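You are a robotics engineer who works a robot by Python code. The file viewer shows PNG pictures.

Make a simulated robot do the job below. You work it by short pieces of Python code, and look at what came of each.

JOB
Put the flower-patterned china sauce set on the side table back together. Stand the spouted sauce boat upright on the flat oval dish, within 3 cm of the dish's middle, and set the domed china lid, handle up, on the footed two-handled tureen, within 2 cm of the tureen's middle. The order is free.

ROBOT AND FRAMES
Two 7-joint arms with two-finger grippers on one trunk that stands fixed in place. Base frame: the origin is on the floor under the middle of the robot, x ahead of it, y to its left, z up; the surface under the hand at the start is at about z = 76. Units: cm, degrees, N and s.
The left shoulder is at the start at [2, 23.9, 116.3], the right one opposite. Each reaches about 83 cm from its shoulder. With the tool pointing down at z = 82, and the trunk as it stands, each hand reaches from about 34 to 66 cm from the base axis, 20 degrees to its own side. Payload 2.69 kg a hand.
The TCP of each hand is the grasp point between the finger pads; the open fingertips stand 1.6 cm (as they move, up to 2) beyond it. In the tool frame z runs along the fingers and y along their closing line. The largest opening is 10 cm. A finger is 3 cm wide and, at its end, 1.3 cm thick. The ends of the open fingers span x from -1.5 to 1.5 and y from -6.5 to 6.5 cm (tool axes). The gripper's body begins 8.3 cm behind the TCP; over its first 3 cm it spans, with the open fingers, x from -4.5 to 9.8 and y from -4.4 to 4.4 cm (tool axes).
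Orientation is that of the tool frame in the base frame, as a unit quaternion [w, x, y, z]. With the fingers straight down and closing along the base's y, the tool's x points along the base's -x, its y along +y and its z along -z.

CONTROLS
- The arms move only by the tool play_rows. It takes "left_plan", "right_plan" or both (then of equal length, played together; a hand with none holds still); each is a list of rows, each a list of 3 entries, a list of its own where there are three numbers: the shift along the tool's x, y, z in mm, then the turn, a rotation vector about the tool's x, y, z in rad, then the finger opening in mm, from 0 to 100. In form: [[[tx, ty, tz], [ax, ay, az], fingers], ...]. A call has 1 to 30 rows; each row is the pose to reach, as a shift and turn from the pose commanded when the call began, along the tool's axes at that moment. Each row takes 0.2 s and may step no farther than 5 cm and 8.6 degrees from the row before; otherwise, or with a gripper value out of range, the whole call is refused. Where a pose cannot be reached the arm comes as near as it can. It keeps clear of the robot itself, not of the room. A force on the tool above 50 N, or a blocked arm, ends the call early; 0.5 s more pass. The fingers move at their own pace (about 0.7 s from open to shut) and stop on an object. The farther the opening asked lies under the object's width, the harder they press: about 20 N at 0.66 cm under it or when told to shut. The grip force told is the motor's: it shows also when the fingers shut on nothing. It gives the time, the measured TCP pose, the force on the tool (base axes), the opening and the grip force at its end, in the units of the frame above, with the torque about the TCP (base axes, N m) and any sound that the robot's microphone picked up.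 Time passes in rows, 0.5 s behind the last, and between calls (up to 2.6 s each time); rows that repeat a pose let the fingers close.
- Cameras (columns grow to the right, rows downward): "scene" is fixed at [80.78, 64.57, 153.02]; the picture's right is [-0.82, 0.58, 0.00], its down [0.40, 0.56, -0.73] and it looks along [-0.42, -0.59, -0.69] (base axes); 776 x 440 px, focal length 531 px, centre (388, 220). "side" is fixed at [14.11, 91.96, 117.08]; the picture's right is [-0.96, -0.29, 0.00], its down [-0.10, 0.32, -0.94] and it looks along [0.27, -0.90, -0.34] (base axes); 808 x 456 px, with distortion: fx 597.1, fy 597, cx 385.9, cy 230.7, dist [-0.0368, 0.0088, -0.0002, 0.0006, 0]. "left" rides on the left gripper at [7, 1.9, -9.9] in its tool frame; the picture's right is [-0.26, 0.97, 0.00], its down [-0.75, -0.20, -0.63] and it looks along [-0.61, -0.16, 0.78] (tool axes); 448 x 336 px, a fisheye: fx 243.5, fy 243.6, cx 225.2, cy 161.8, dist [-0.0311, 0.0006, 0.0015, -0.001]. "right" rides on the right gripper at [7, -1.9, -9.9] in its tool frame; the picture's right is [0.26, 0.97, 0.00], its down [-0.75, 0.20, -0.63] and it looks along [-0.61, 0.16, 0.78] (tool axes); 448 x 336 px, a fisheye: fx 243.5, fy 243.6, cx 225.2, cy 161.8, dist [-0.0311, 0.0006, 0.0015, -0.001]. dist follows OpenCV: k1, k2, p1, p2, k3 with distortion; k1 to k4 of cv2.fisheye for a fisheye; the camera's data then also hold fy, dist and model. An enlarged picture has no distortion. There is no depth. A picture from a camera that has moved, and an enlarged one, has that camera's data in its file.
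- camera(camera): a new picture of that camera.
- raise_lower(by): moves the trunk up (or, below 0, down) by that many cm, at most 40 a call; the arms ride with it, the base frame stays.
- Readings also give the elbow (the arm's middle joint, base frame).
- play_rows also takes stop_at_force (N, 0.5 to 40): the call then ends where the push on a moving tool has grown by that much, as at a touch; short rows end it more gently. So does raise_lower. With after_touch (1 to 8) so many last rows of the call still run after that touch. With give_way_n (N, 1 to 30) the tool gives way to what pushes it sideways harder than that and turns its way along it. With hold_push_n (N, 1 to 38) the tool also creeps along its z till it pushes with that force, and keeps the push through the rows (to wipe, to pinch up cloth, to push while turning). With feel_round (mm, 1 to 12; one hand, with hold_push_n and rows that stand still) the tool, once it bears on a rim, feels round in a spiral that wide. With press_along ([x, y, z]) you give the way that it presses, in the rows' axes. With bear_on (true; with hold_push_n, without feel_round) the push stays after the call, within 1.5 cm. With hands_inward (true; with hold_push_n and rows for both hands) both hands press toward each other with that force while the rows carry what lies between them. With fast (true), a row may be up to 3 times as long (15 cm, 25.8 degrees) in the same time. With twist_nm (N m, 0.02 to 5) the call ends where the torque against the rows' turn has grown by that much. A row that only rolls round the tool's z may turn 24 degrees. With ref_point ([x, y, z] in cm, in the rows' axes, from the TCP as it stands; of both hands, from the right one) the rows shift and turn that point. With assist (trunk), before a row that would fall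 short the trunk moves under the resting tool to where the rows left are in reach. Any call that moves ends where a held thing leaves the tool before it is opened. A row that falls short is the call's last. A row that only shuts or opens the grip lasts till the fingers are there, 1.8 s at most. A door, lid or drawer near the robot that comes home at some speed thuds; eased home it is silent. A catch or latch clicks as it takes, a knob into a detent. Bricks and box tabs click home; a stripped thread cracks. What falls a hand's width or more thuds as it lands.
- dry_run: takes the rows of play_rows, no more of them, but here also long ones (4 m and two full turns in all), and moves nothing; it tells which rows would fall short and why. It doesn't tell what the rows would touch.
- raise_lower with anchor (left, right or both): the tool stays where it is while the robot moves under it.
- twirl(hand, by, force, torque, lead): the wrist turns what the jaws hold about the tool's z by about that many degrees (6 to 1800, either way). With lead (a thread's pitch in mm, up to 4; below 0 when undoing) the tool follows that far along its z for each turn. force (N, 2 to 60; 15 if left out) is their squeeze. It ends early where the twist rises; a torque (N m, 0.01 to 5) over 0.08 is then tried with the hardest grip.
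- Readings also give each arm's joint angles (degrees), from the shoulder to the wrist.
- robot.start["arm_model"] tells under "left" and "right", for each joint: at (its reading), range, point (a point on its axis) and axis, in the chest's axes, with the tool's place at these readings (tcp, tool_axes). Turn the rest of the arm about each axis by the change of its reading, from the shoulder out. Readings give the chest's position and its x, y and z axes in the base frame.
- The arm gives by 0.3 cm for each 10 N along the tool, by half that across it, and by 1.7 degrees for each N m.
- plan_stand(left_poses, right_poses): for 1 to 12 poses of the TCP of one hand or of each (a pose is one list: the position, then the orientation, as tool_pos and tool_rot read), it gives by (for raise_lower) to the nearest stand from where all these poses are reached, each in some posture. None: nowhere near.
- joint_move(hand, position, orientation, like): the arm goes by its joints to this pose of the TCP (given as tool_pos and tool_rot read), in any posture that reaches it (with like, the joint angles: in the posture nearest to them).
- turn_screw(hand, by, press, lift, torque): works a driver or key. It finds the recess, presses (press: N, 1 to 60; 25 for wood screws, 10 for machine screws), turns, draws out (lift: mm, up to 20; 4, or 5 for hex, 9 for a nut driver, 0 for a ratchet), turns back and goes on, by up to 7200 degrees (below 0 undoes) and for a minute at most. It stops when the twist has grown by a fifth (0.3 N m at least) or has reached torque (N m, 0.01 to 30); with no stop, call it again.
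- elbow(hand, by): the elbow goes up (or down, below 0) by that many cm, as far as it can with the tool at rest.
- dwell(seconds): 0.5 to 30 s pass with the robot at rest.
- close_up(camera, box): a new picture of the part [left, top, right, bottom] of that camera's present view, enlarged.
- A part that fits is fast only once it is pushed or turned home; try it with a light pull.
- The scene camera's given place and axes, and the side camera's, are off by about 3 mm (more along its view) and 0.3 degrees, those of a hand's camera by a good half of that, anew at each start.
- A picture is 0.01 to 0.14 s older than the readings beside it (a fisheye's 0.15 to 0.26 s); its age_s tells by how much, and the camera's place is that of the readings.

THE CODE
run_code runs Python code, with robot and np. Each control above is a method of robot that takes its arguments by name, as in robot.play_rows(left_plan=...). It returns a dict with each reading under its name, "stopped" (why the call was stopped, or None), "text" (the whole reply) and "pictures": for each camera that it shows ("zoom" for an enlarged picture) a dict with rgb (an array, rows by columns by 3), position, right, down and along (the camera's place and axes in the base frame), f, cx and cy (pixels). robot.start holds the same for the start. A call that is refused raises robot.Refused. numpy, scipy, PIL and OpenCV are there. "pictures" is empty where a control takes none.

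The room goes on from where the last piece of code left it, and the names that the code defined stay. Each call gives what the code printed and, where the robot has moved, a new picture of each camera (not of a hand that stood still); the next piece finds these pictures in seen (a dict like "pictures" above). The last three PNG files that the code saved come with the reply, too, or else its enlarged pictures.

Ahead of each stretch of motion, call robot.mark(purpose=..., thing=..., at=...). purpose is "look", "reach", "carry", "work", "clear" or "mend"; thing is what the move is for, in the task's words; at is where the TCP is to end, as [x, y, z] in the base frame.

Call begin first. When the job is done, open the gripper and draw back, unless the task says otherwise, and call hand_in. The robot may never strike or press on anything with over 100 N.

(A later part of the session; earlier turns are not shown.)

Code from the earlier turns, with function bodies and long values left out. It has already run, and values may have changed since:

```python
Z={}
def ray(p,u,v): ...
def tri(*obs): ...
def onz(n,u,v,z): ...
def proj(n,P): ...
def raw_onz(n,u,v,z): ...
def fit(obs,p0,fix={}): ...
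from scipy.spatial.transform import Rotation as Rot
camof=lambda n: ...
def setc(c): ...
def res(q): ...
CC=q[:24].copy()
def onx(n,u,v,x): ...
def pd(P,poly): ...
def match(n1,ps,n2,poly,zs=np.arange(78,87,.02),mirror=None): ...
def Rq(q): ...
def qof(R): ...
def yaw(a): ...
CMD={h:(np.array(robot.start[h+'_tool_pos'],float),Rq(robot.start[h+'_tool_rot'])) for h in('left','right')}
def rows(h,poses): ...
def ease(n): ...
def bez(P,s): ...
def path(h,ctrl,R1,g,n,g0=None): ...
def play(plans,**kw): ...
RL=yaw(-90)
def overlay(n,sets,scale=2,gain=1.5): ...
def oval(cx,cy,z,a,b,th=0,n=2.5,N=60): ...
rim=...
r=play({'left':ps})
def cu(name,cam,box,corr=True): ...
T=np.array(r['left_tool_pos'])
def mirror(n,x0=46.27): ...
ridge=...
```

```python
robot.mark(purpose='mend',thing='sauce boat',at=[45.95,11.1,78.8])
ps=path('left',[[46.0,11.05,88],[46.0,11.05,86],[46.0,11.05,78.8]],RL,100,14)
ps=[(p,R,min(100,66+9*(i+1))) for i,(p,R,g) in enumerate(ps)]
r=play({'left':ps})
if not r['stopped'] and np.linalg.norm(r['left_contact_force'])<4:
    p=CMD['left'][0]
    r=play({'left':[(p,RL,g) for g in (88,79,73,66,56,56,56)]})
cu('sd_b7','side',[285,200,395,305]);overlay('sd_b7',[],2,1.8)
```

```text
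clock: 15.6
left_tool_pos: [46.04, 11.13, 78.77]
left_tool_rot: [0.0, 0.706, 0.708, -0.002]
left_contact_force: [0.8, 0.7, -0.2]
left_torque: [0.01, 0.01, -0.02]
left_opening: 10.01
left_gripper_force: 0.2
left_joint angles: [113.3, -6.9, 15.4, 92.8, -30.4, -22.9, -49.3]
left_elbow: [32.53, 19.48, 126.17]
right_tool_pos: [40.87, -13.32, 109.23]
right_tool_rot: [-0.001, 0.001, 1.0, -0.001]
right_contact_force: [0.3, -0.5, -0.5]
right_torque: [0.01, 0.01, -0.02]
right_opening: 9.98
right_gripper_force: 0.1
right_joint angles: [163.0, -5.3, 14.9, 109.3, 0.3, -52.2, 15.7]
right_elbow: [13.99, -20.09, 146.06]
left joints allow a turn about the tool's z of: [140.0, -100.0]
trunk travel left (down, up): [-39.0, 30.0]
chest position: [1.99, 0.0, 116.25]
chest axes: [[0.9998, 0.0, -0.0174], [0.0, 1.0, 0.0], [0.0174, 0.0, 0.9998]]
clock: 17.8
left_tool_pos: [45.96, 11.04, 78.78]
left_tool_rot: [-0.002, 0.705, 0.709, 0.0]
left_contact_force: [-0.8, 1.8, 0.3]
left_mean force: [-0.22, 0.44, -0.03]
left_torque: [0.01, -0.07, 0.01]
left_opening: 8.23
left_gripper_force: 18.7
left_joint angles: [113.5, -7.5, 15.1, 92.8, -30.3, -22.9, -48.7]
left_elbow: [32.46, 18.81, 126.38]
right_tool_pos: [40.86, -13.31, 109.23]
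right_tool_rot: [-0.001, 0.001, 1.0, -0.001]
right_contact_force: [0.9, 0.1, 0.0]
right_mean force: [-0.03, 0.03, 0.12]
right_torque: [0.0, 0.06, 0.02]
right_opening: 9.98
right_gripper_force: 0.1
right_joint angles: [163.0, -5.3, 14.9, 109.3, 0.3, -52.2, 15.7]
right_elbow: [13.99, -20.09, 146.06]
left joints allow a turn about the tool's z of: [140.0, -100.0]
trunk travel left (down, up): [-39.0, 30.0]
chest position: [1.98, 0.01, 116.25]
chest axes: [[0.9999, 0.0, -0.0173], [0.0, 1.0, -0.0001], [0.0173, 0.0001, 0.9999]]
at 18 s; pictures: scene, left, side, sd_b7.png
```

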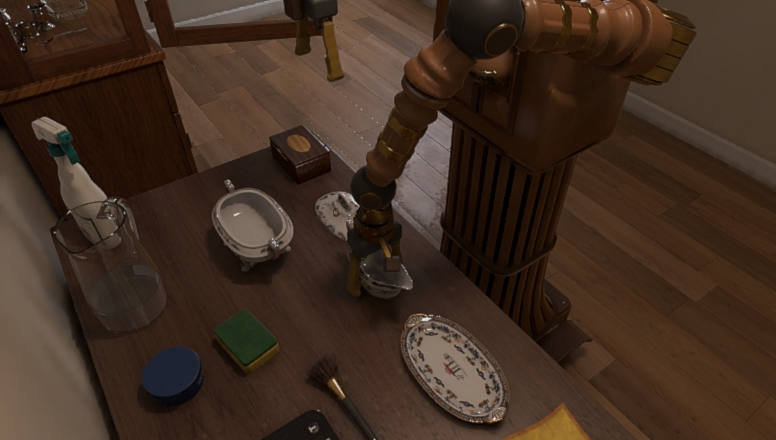

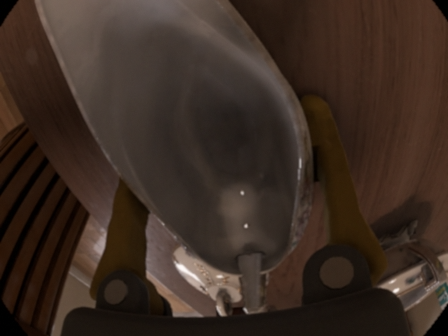

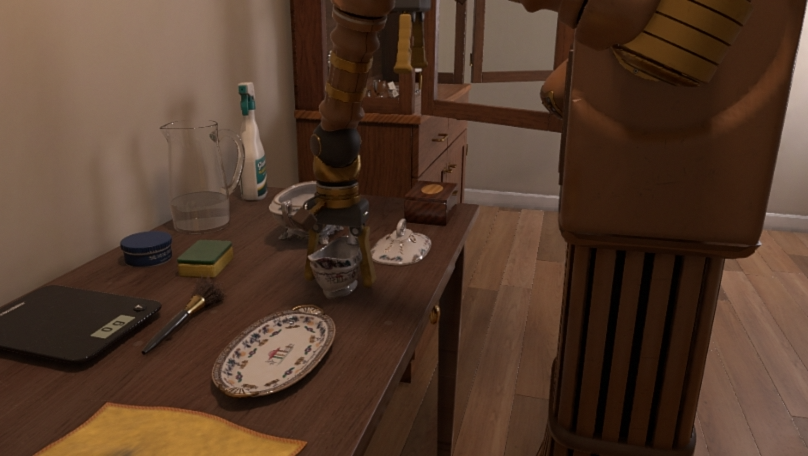

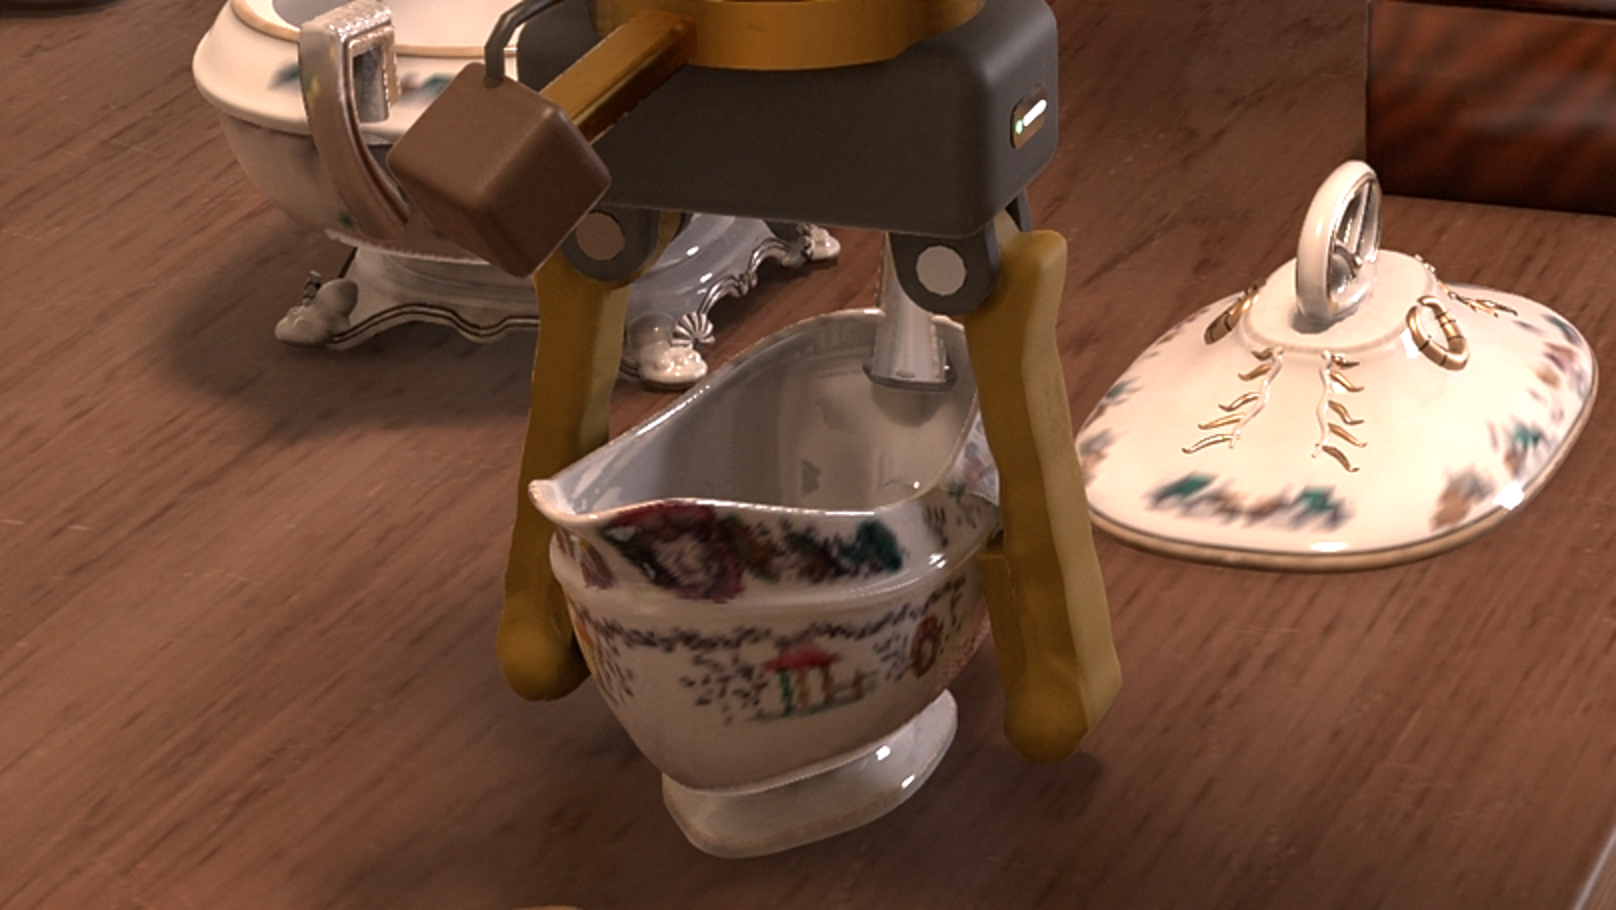

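```python
robot.mark(purpose='carry',thing='sauce boat',at=[46.0,33.0,79.4])
L0=seen['left']['rgb'].copy()
ps=path('left',[[46.0,11.05,80.0]],RL,56,5)
r=play({'left':ps+[ps[-1]]*3})
cu('sd_b8','side',[285,200,395,305]);overlay('sd_b8',[],2,1.8)
```

```text
clock: 19.5
left_tool_pos: [45.9, 11.1, 79.82]
left_tool_rot: [-0.003, 0.705, 0.709, 0.0]
left_contact_force: [-0.3, 0.2, -1.8]
left_mean force: [-0.22, 0.07, -2.69]
left_torque: [-0.01, 0.03, 0.02]
left_opening: 8.23
left_gripper_force: 18.9
left_joint angles: [115.2, -7.0, 15.7, 94.0, -30.1, -23.7, -48.9]
left_elbow: [31.83, 19.12, 127.25]
right_tool_pos: [40.85, -13.29, 109.22]
right_tool_rot: [-0.001, 0.001, 1.0, -0.001]
right_contact_force: [0.2, -0.2, 0.6]
right_mean force: [-0.27, -0.08, 0.02]
right_torque: [-0.01, 0.0, -0.02]
right_opening: 9.98
right_gripper_force: 0.1
right_joint angles: [163.0, -5.3, 14.9, 109.3, 0.3, -52.1, 15.7]
right_elbow: [13.99, -20.09, 146.06]
left joints allow a turn about the tool's z of: [140.0, -90.0]
trunk travel left (down, up): [-39.0, 30.0]
chest position: [2.0, 0.0, 116.25]
chest axes: [[0.9998, 0.0, -0.0174], [0.0, 1.0, -0.0001], [0.0174, 0.0001, 0.9998]]
at 20 s; pictures: scene, left, side, sd_b8.png
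```

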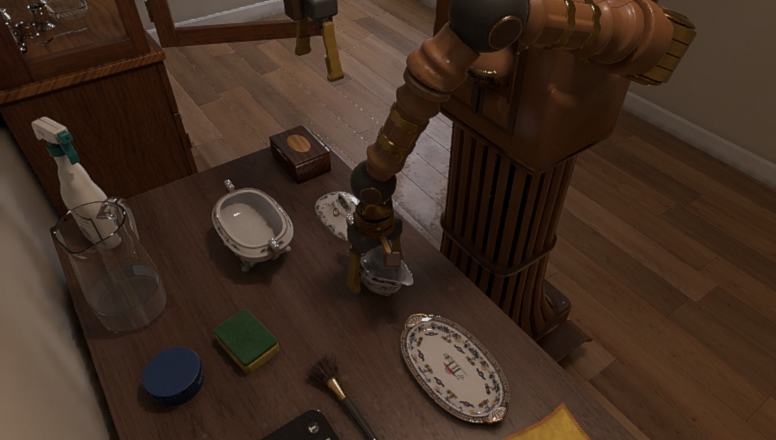

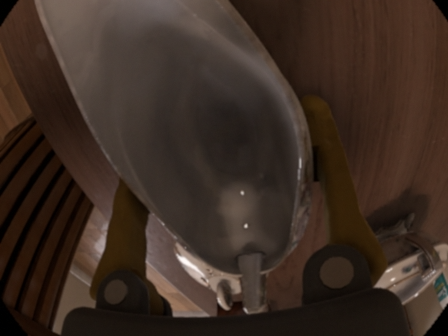

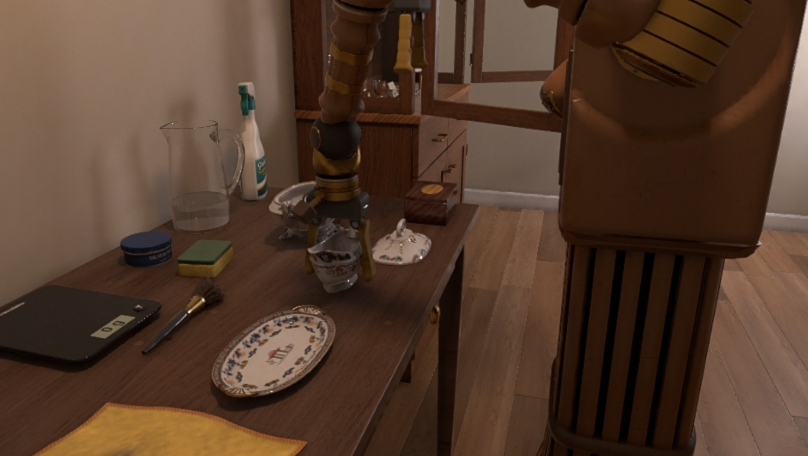

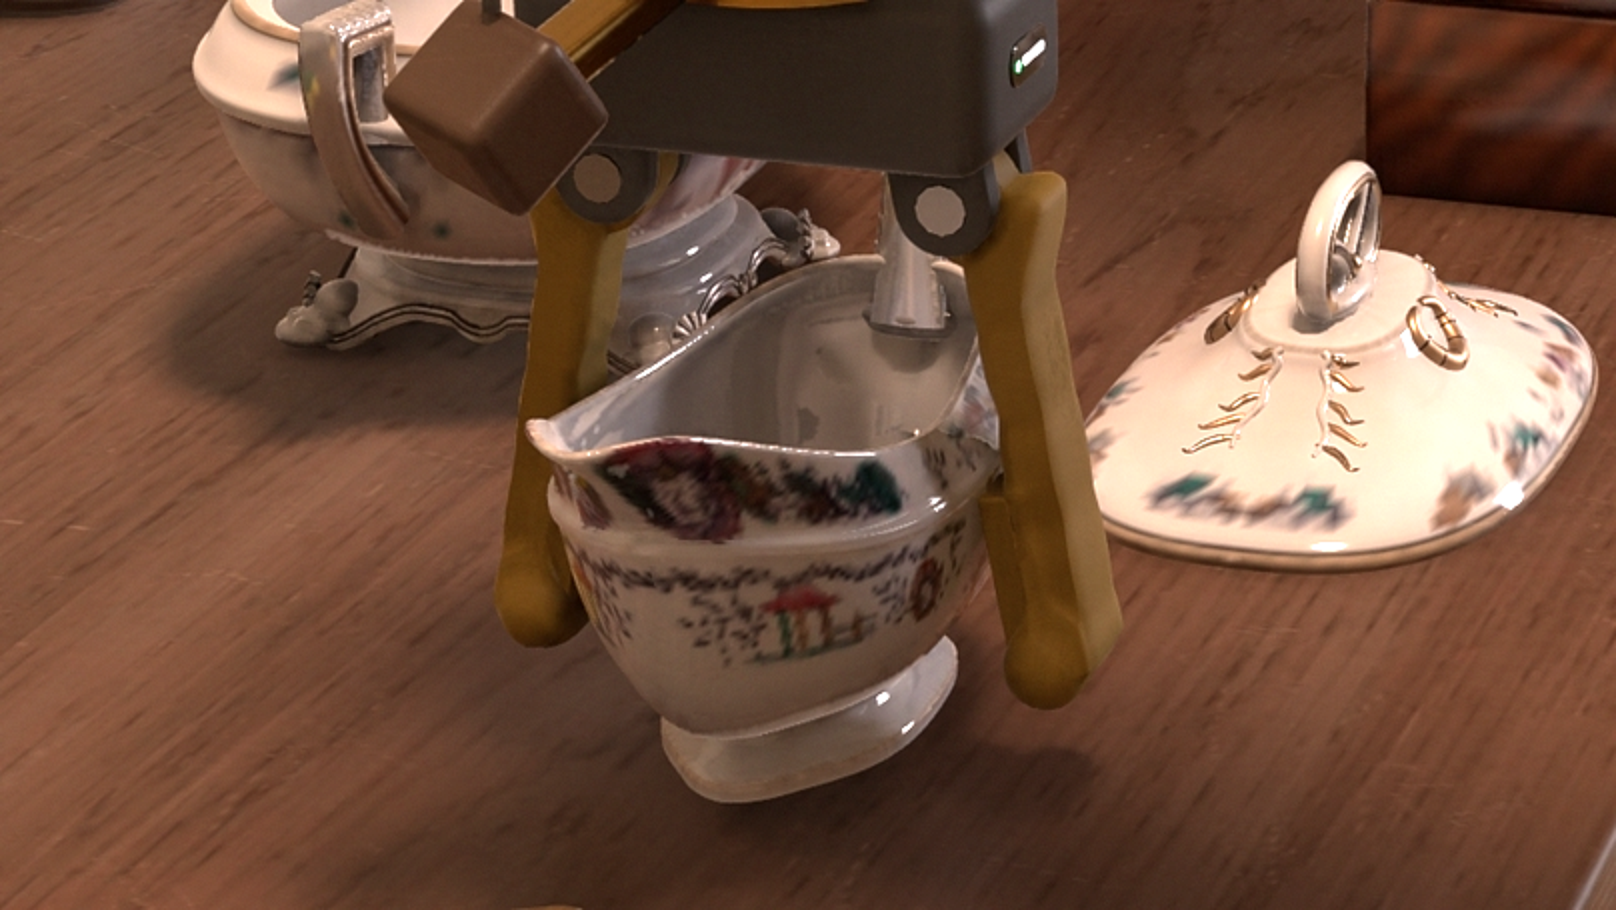

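```python
ps=path('left',[[46.0,11.05,85.4],[46.1,32.95,85.4],[46.1,32.95,81.0]],RL,56,20)
r=play({'left':ps})
cu('sd_b9','side',[200,260,350,405]);overlay('sd_b9',[(oval(46.24,33.2,76.57,2.35,4.2),'cyan')],2,1.8)
cu('sc_b9','scene',[385,290,535,430]);overlay('sc_b9',[(oval(46.24,33.2,76.57,2.35,4.2),'cyan')],2,1.8)
```

```text
clock: 24.1
left_tool_pos: [46.08, 33.09, 81.0]
left_tool_rot: [-0.002, 0.705, 0.709, -0.001]
left_contact_force: [0.6, -0.6, -2.9]
left_torque: [0.02, -0.02, 0.0]
left_opening: 8.23
left_gripper_force: 18.4
left_joint angles: [118.8, 22.4, 5.5, 97.1, -39.2, -24.7, -70.7]
left_elbow: [29.68, 35.82, 128.09]
right_tool_pos: [40.86, -13.29, 109.22]
right_tool_rot: [-0.001, 0.001, 1.0, -0.001]
right_contact_force: [-0.4, -0.2, 0.0]
right_torque: [-0.04, 0.01, 0.01]
right_opening: 9.98
right_gripper_force: 0.0
right_joint angles: [163.0, -5.3, 14.9, 109.3, 0.3, -52.1, 15.7]
right_elbow: [13.99, -20.09, 146.06]
left joints allow a turn about the tool's z of: [120.0, -320.0]
trunk travel left (down, up): [-39.0, 30.0]
chest position: [2.0, 0.01, 116.25]
chest axes: [[0.9998, 0.0, -0.0175], [0.0, 1.0, -0.0002], [0.0175, 0.0002, 0.9998]]
at 24 s; pictures: scene, left, side, sd_b9.png, sc_b9.png
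```

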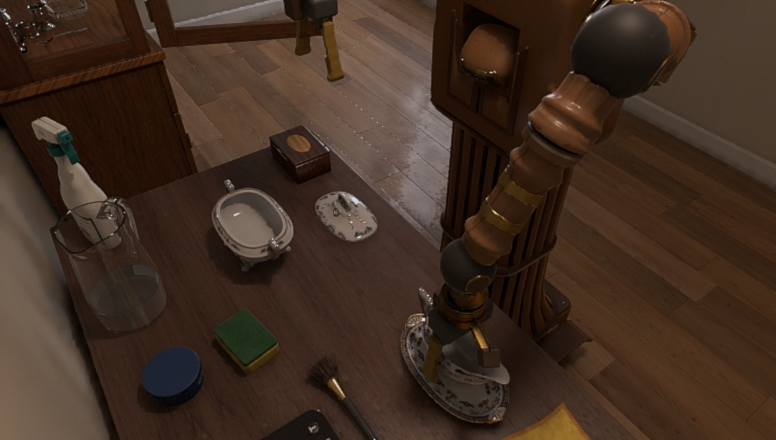

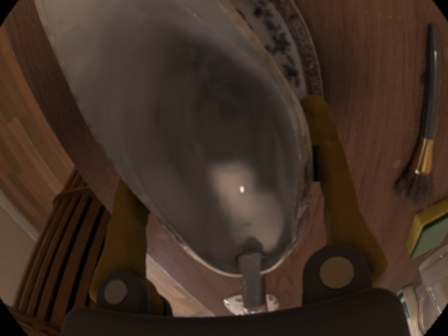

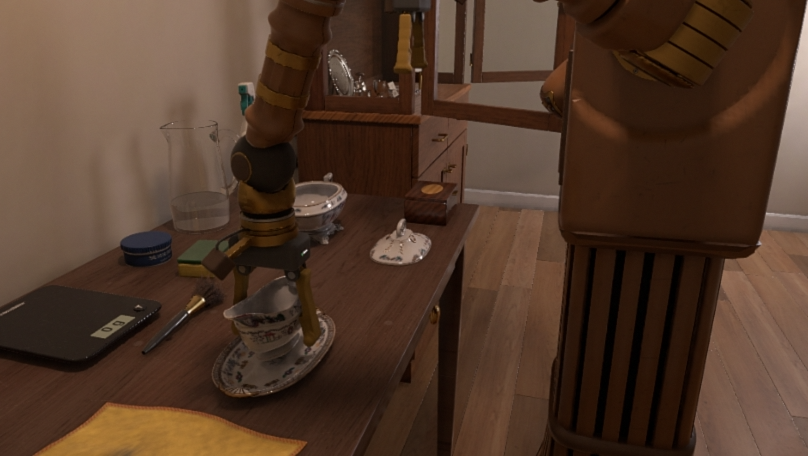

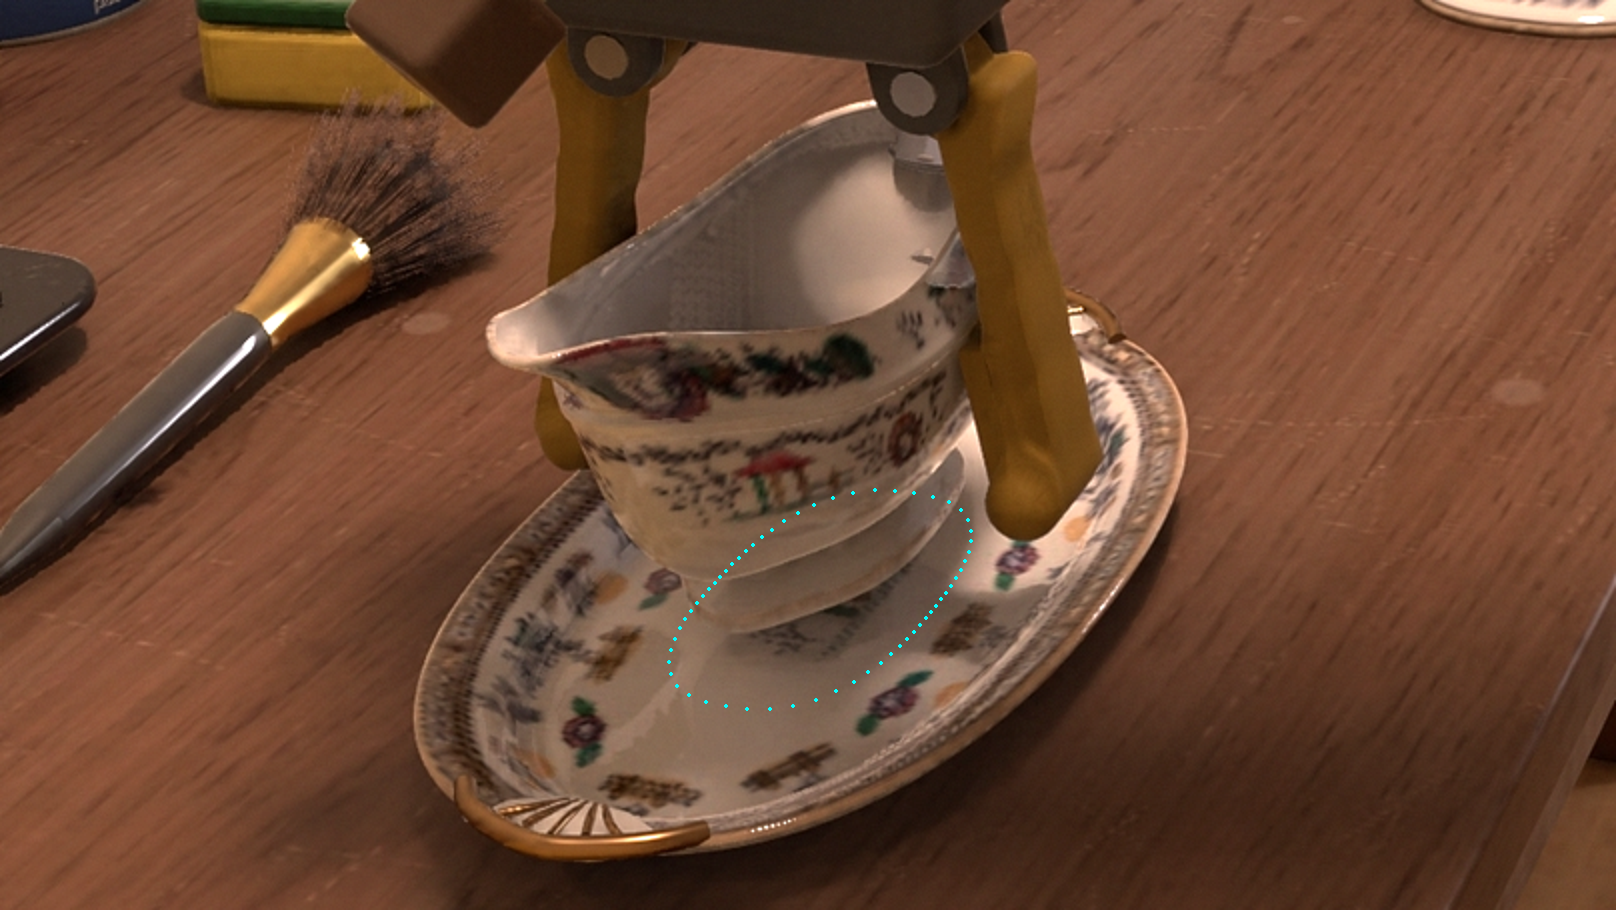

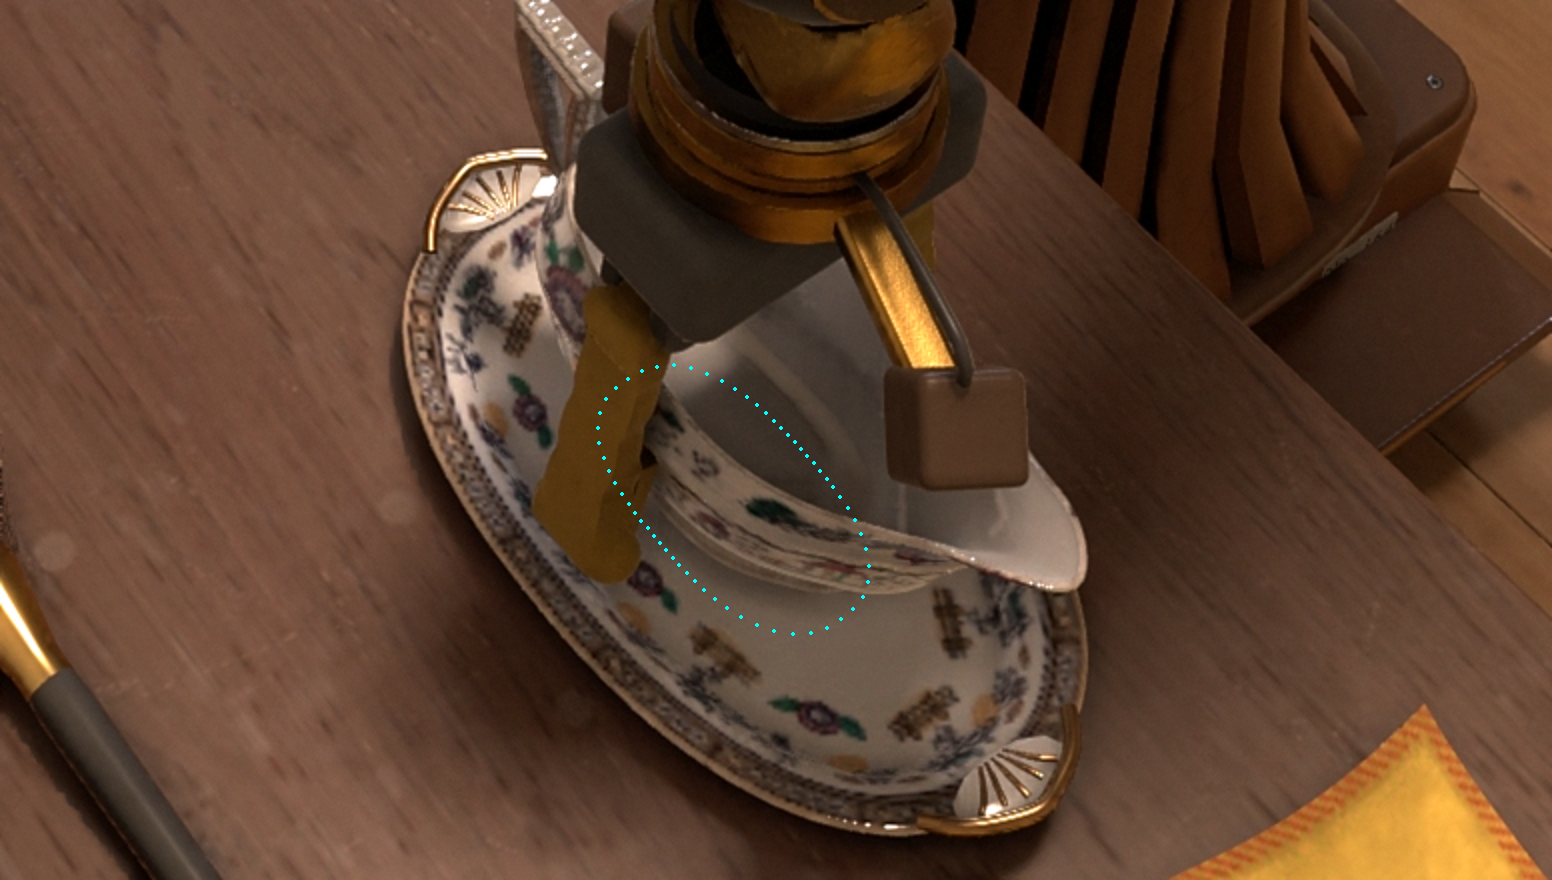

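```python
zs=[80.75,80.45,80.15,79.9,79.72,79.58,79.46,79.36,79.27,79.19,79.12,79.12,79.12]
r=play({'left':[([46.1,32.95,z],RL,56) for z in zs]},stop_at_force=3.5)
cu('sd_b9','side',[200,260,350,405]);overlay('sd_b9',[(oval(46.24,33.2,76.57,2.35,4.2),'cyan')],2,1.8)
```

```text
clock: 26.5
left_tool_pos: [45.96, 33.02, 79.32]
left_tool_rot: [-0.002, 0.705, 0.709, -0.001]
left_contact_force: [-0.1, 0.4, -2.5]
left_torque: [-0.01, -0.01, -0.01]
left_opening: 8.23
left_gripper_force: 18.3
left_joint angles: [116.3, 22.0, 5.6, 95.9, -39.3, -23.3, -70.5]
left_elbow: [30.11, 35.7, 126.89]
right_tool_pos: [40.88, -13.39, 109.29]
right_tool_rot: [-0.001, 0.0, 1.0, -0.001]
right_contact_force: [0.3, -0.4, 0.1]
right_torque: [-0.02, -0.02, 0.01]
right_opening: 9.98
right_gripper_force: 0.1
right_joint angles: [163.1, -5.3, 14.9, 109.6, 0.3, -51.9, 15.7]
right_elbow: [14.09, -20.21, 146.29]
left joints allow a turn about the tool's z of: [120.0, -320.0]
trunk travel left (down, up): [-39.0, 30.0]
chest position: [1.99, 0.02, 116.25]
chest axes: [[0.9998, 0.0, -0.0174], [0.0, 1.0, -0.0002], [0.0174, 0.0002, 0.9998]]
stopped in row 10 (left hand): the force on the tool changed by as much as was asked; the commanded pose now lies on the row's line, as far along as the tool got
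at 27 s; pictures: scene, left, side, sd_b9.png
```

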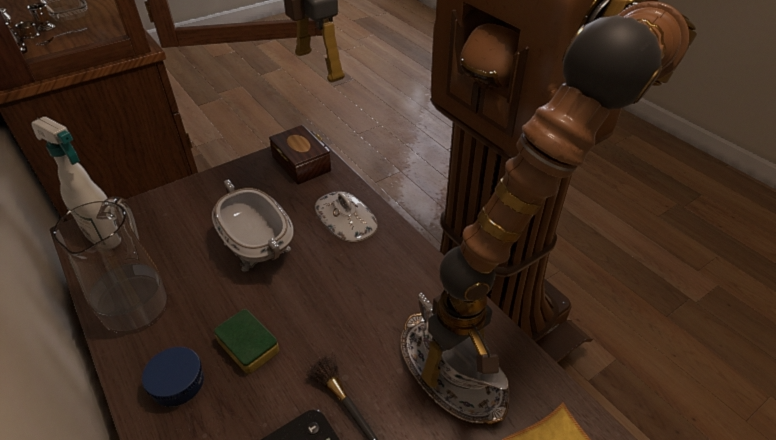

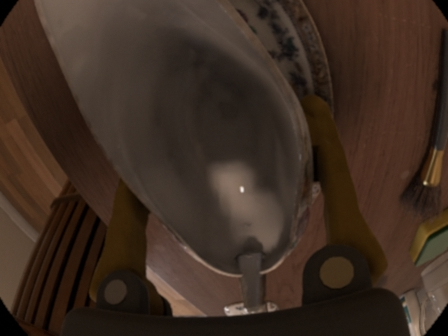

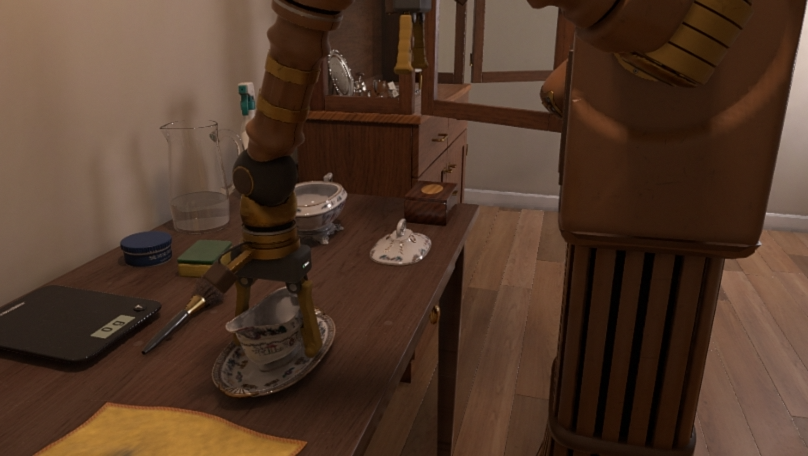

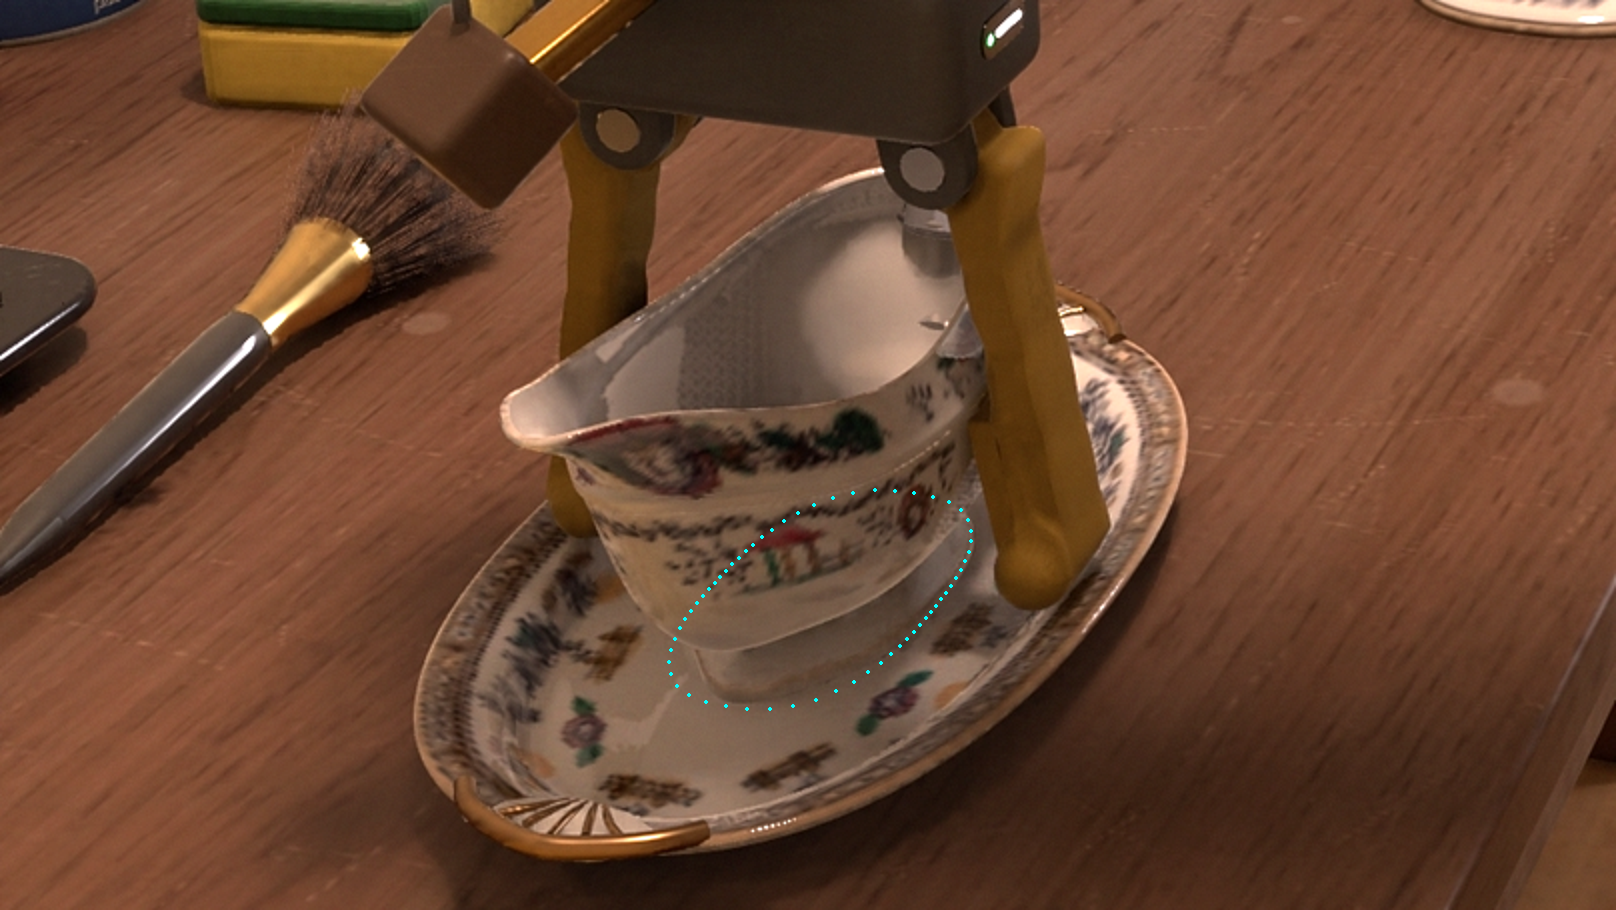

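```python
robot.mark(purpose='clear',thing='sauce boat',at=[45,33,103])
p=CMD['left'][0].copy();R=CMD['left'][1]
ps=[(p,R,84),(p,R,87),(p+[0,0,.1],R,90),(p+[0,0,.35],R,94),(p+[0,0,.8],R,98),(p+[0,0,1.5],R,100),(p+[0,0,2.6],R,100),(p+[0,0,4.1],R,100),(p+[0,0,6],R,100),(p+[0,0,8.4],R,100),(p+[-.1,0,11.2],R,100),(p+[-.3,0,14.2],R,100),(p+[-.5,0,17.1],R,100),(p+[-.7,0,19.8],R,100),(p+[-.85,0,21.9],R,100),(p+[-.95,0,23.2],R,100),(p+[-1,0,23.7],R,100)]
r=play({'left':ps})
cu('sd_b9','side',[200,260,350,405]);overlay('sd_b9',[(oval(46.24,33.2,77.68,6.42,10.52,0,2.26),'cyan')],1.5,1.6)
cu('sc_b9','scene',[385,290,535,430]);overlay('sc_b9',[(oval(46.24,33.2,77.68,6.42,10.52,0,2.26),'cyan')],1.5,1.6)
```

```text
clock: 30.7
left_tool_pos: [44.99, 33.01, 103.09]
left_tool_rot: [0.0, 0.707, 0.707, -0.001]
left_contact_force: [0.2, -0.2, -0.5]
left_torque: [-0.04, 0.0, 0.0]
left_opening: 9.84
left_gripper_force: 0.1
left_joint angles: [152.2, 26.1, 5.8, 104.8, -33.5, -51.3, -75.2]
left_elbow: [18.04, 37.78, 140.71]
right_tool_pos: [40.93, -13.43, 109.29]
right_tool_rot: [-0.001, 0.001, 1.0, -0.001]
right_contact_force: [0.4, 0.8, -0.5]
right_torque: [0.0, 0.0, 0.01]
right_opening: 9.98
right_gripper_force: 0.0
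right_joint angles: [162.9, -5.3, 14.9, 109.4, 0.3, -51.9, 15.6]
right_elbow: [14.09, -20.21, 146.29]
left joints allow a turn about the tool's z of: [110.0, -230.0]
trunk travel left (down, up): [-39.0, 30.0]
chest position: [1.98, 0.0, 116.25]
chest axes: [[0.9999, 0.0, -0.0173], [0.0, 1.0, 0.0], [0.0173, 0.0, 0.9999]]
at 31 s; pictures: scene, left, side, sd_b9.png, sc_b9.png
```

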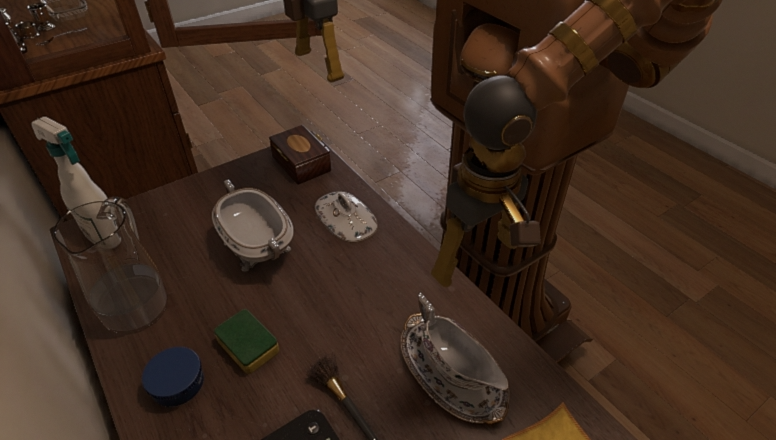

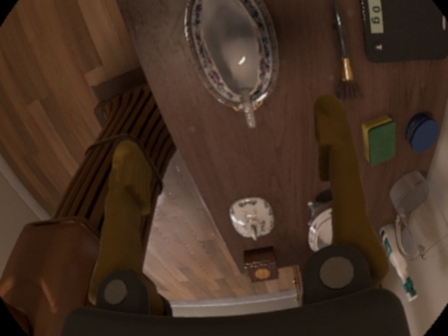

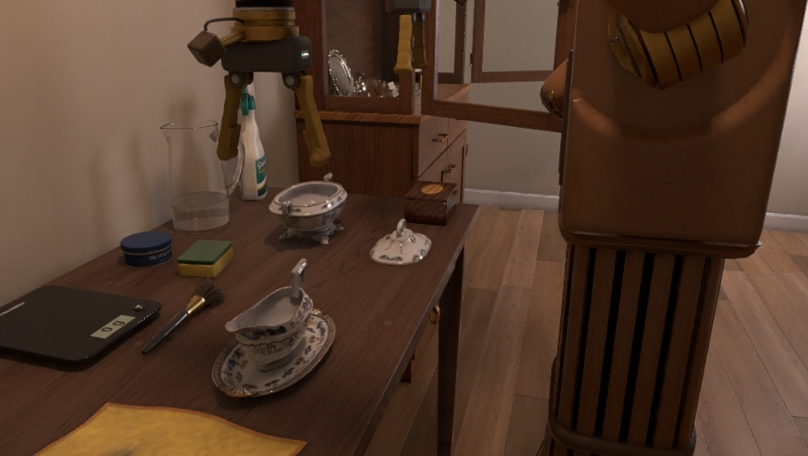

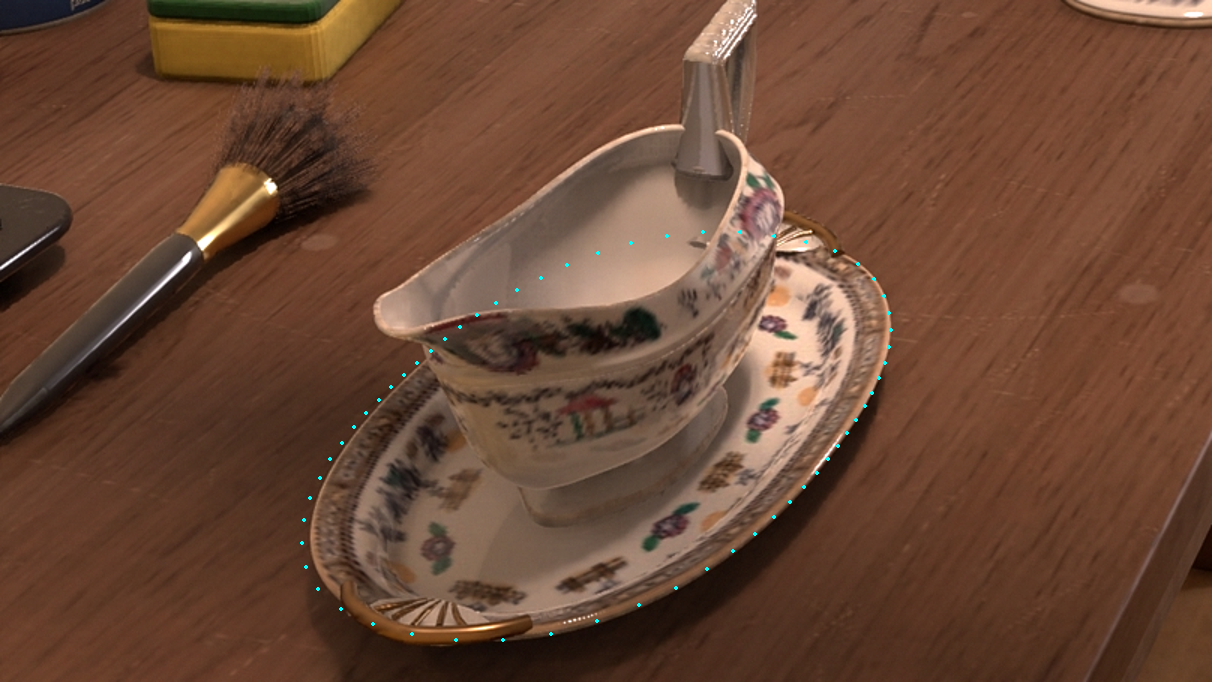

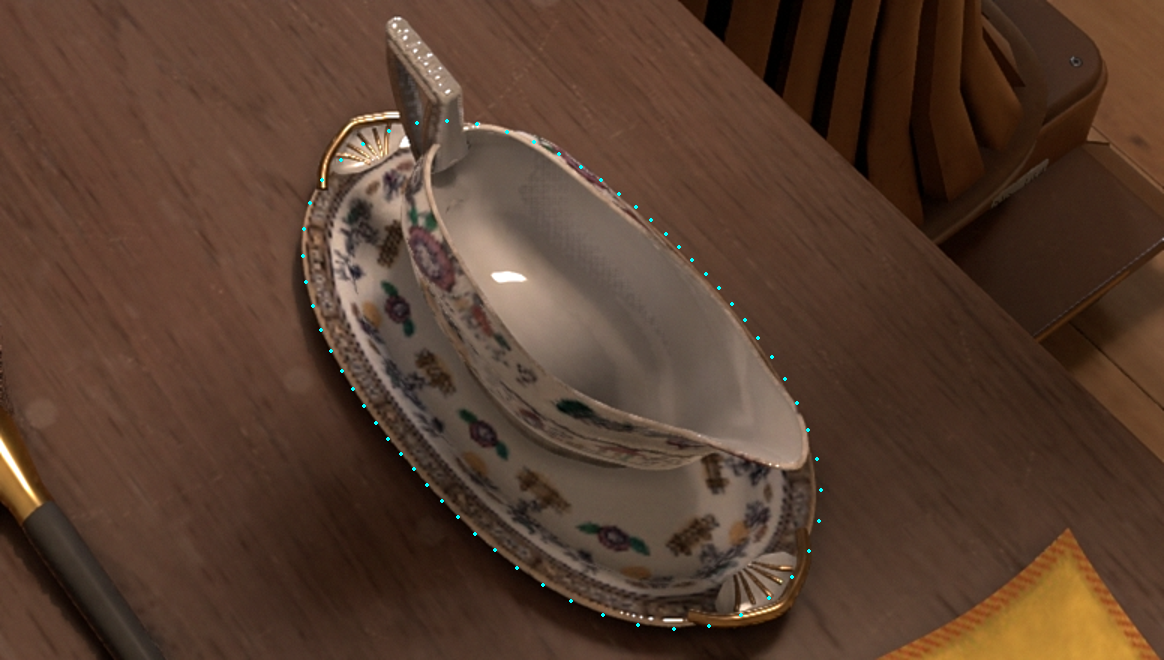

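```python
RR=yaw(90)
robot.mark(purpose='reach',thing='china lid',at=[41.0,-7.55,81.35])
r=play({'right':path('right',[[41.05,-7.55,100],[41.05,-7.55,86]],RR,38,18,g0=100)})
T=np.array(r['right_tool_pos'])
cu('r_l2','right',[110,0,340,230]);overlay('r_l2',[(oval(41.0,-7.55,76.4,5.18,8.17,0,2.55),'cyan'),([[41,-7.55+2.6*np.cos(t),80.5+1.6*np.sin(t)] for t in np.linspace(0,np.pi,9)],'red')],2,1.3)
cu('sd_l2','side',[355,175,445,270]);overlay('sd_l2',[([T+[0,0,dz] for dz in range(-8,4)],'red'),([T],'lime')],2,1.6)
cu('sc_l2','scene',[300,150,390,248]);overlay('sc_l2',[([T+[0,0,dz] for dz in range(-8,4)],'red'),([T],'lime')],2,1.6)
```

```text
clock: 35.6
left_tool_pos: [44.99, 33.03, 103.08]
left_tool_rot: [0.0, 0.707, 0.707, -0.001]
left_contact_force: [0.2, -0.5, 0.2]
left_torque: [-0.03, 0.02, -0.03]
left_opening: 9.84
left_gripper_force: 0.0
left_joint angles: [152.2, 26.1, 5.8, 104.7, -33.5, -51.4, -75.2]
left_elbow: [18.04, 37.78, 140.71]
right_tool_pos: [40.86, -7.72, 85.94]
right_tool_rot: [0.0, 0.707, -0.707, -0.001]
right_contact_force: [0.8, 0.1, 0.1]
right_torque: [-0.01, 0.0, 0.0]
right_opening: 3.87
right_gripper_force: 0.1
right_joint angles: [127.0, -8.4, 22.9, 107.6, -36.2, -23.4, -35.8]
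right_elbow: [29.06, -18.19, 133.27]
right joints allow a turn about the tool's z of: [50.0, -160.0]
trunk travel left (down, up): [-39.0, 30.0]
chest position: [1.97, 0.01, 116.26]
chest axes: [[0.9999, 0.0, -0.0172], [0.0, 1.0, -0.0001], [0.0172, 0.0001, 0.9999]]
at 36 s; pictures: scene, right, side, r_l2.png, sd_l2.png, sc_l2.png
```

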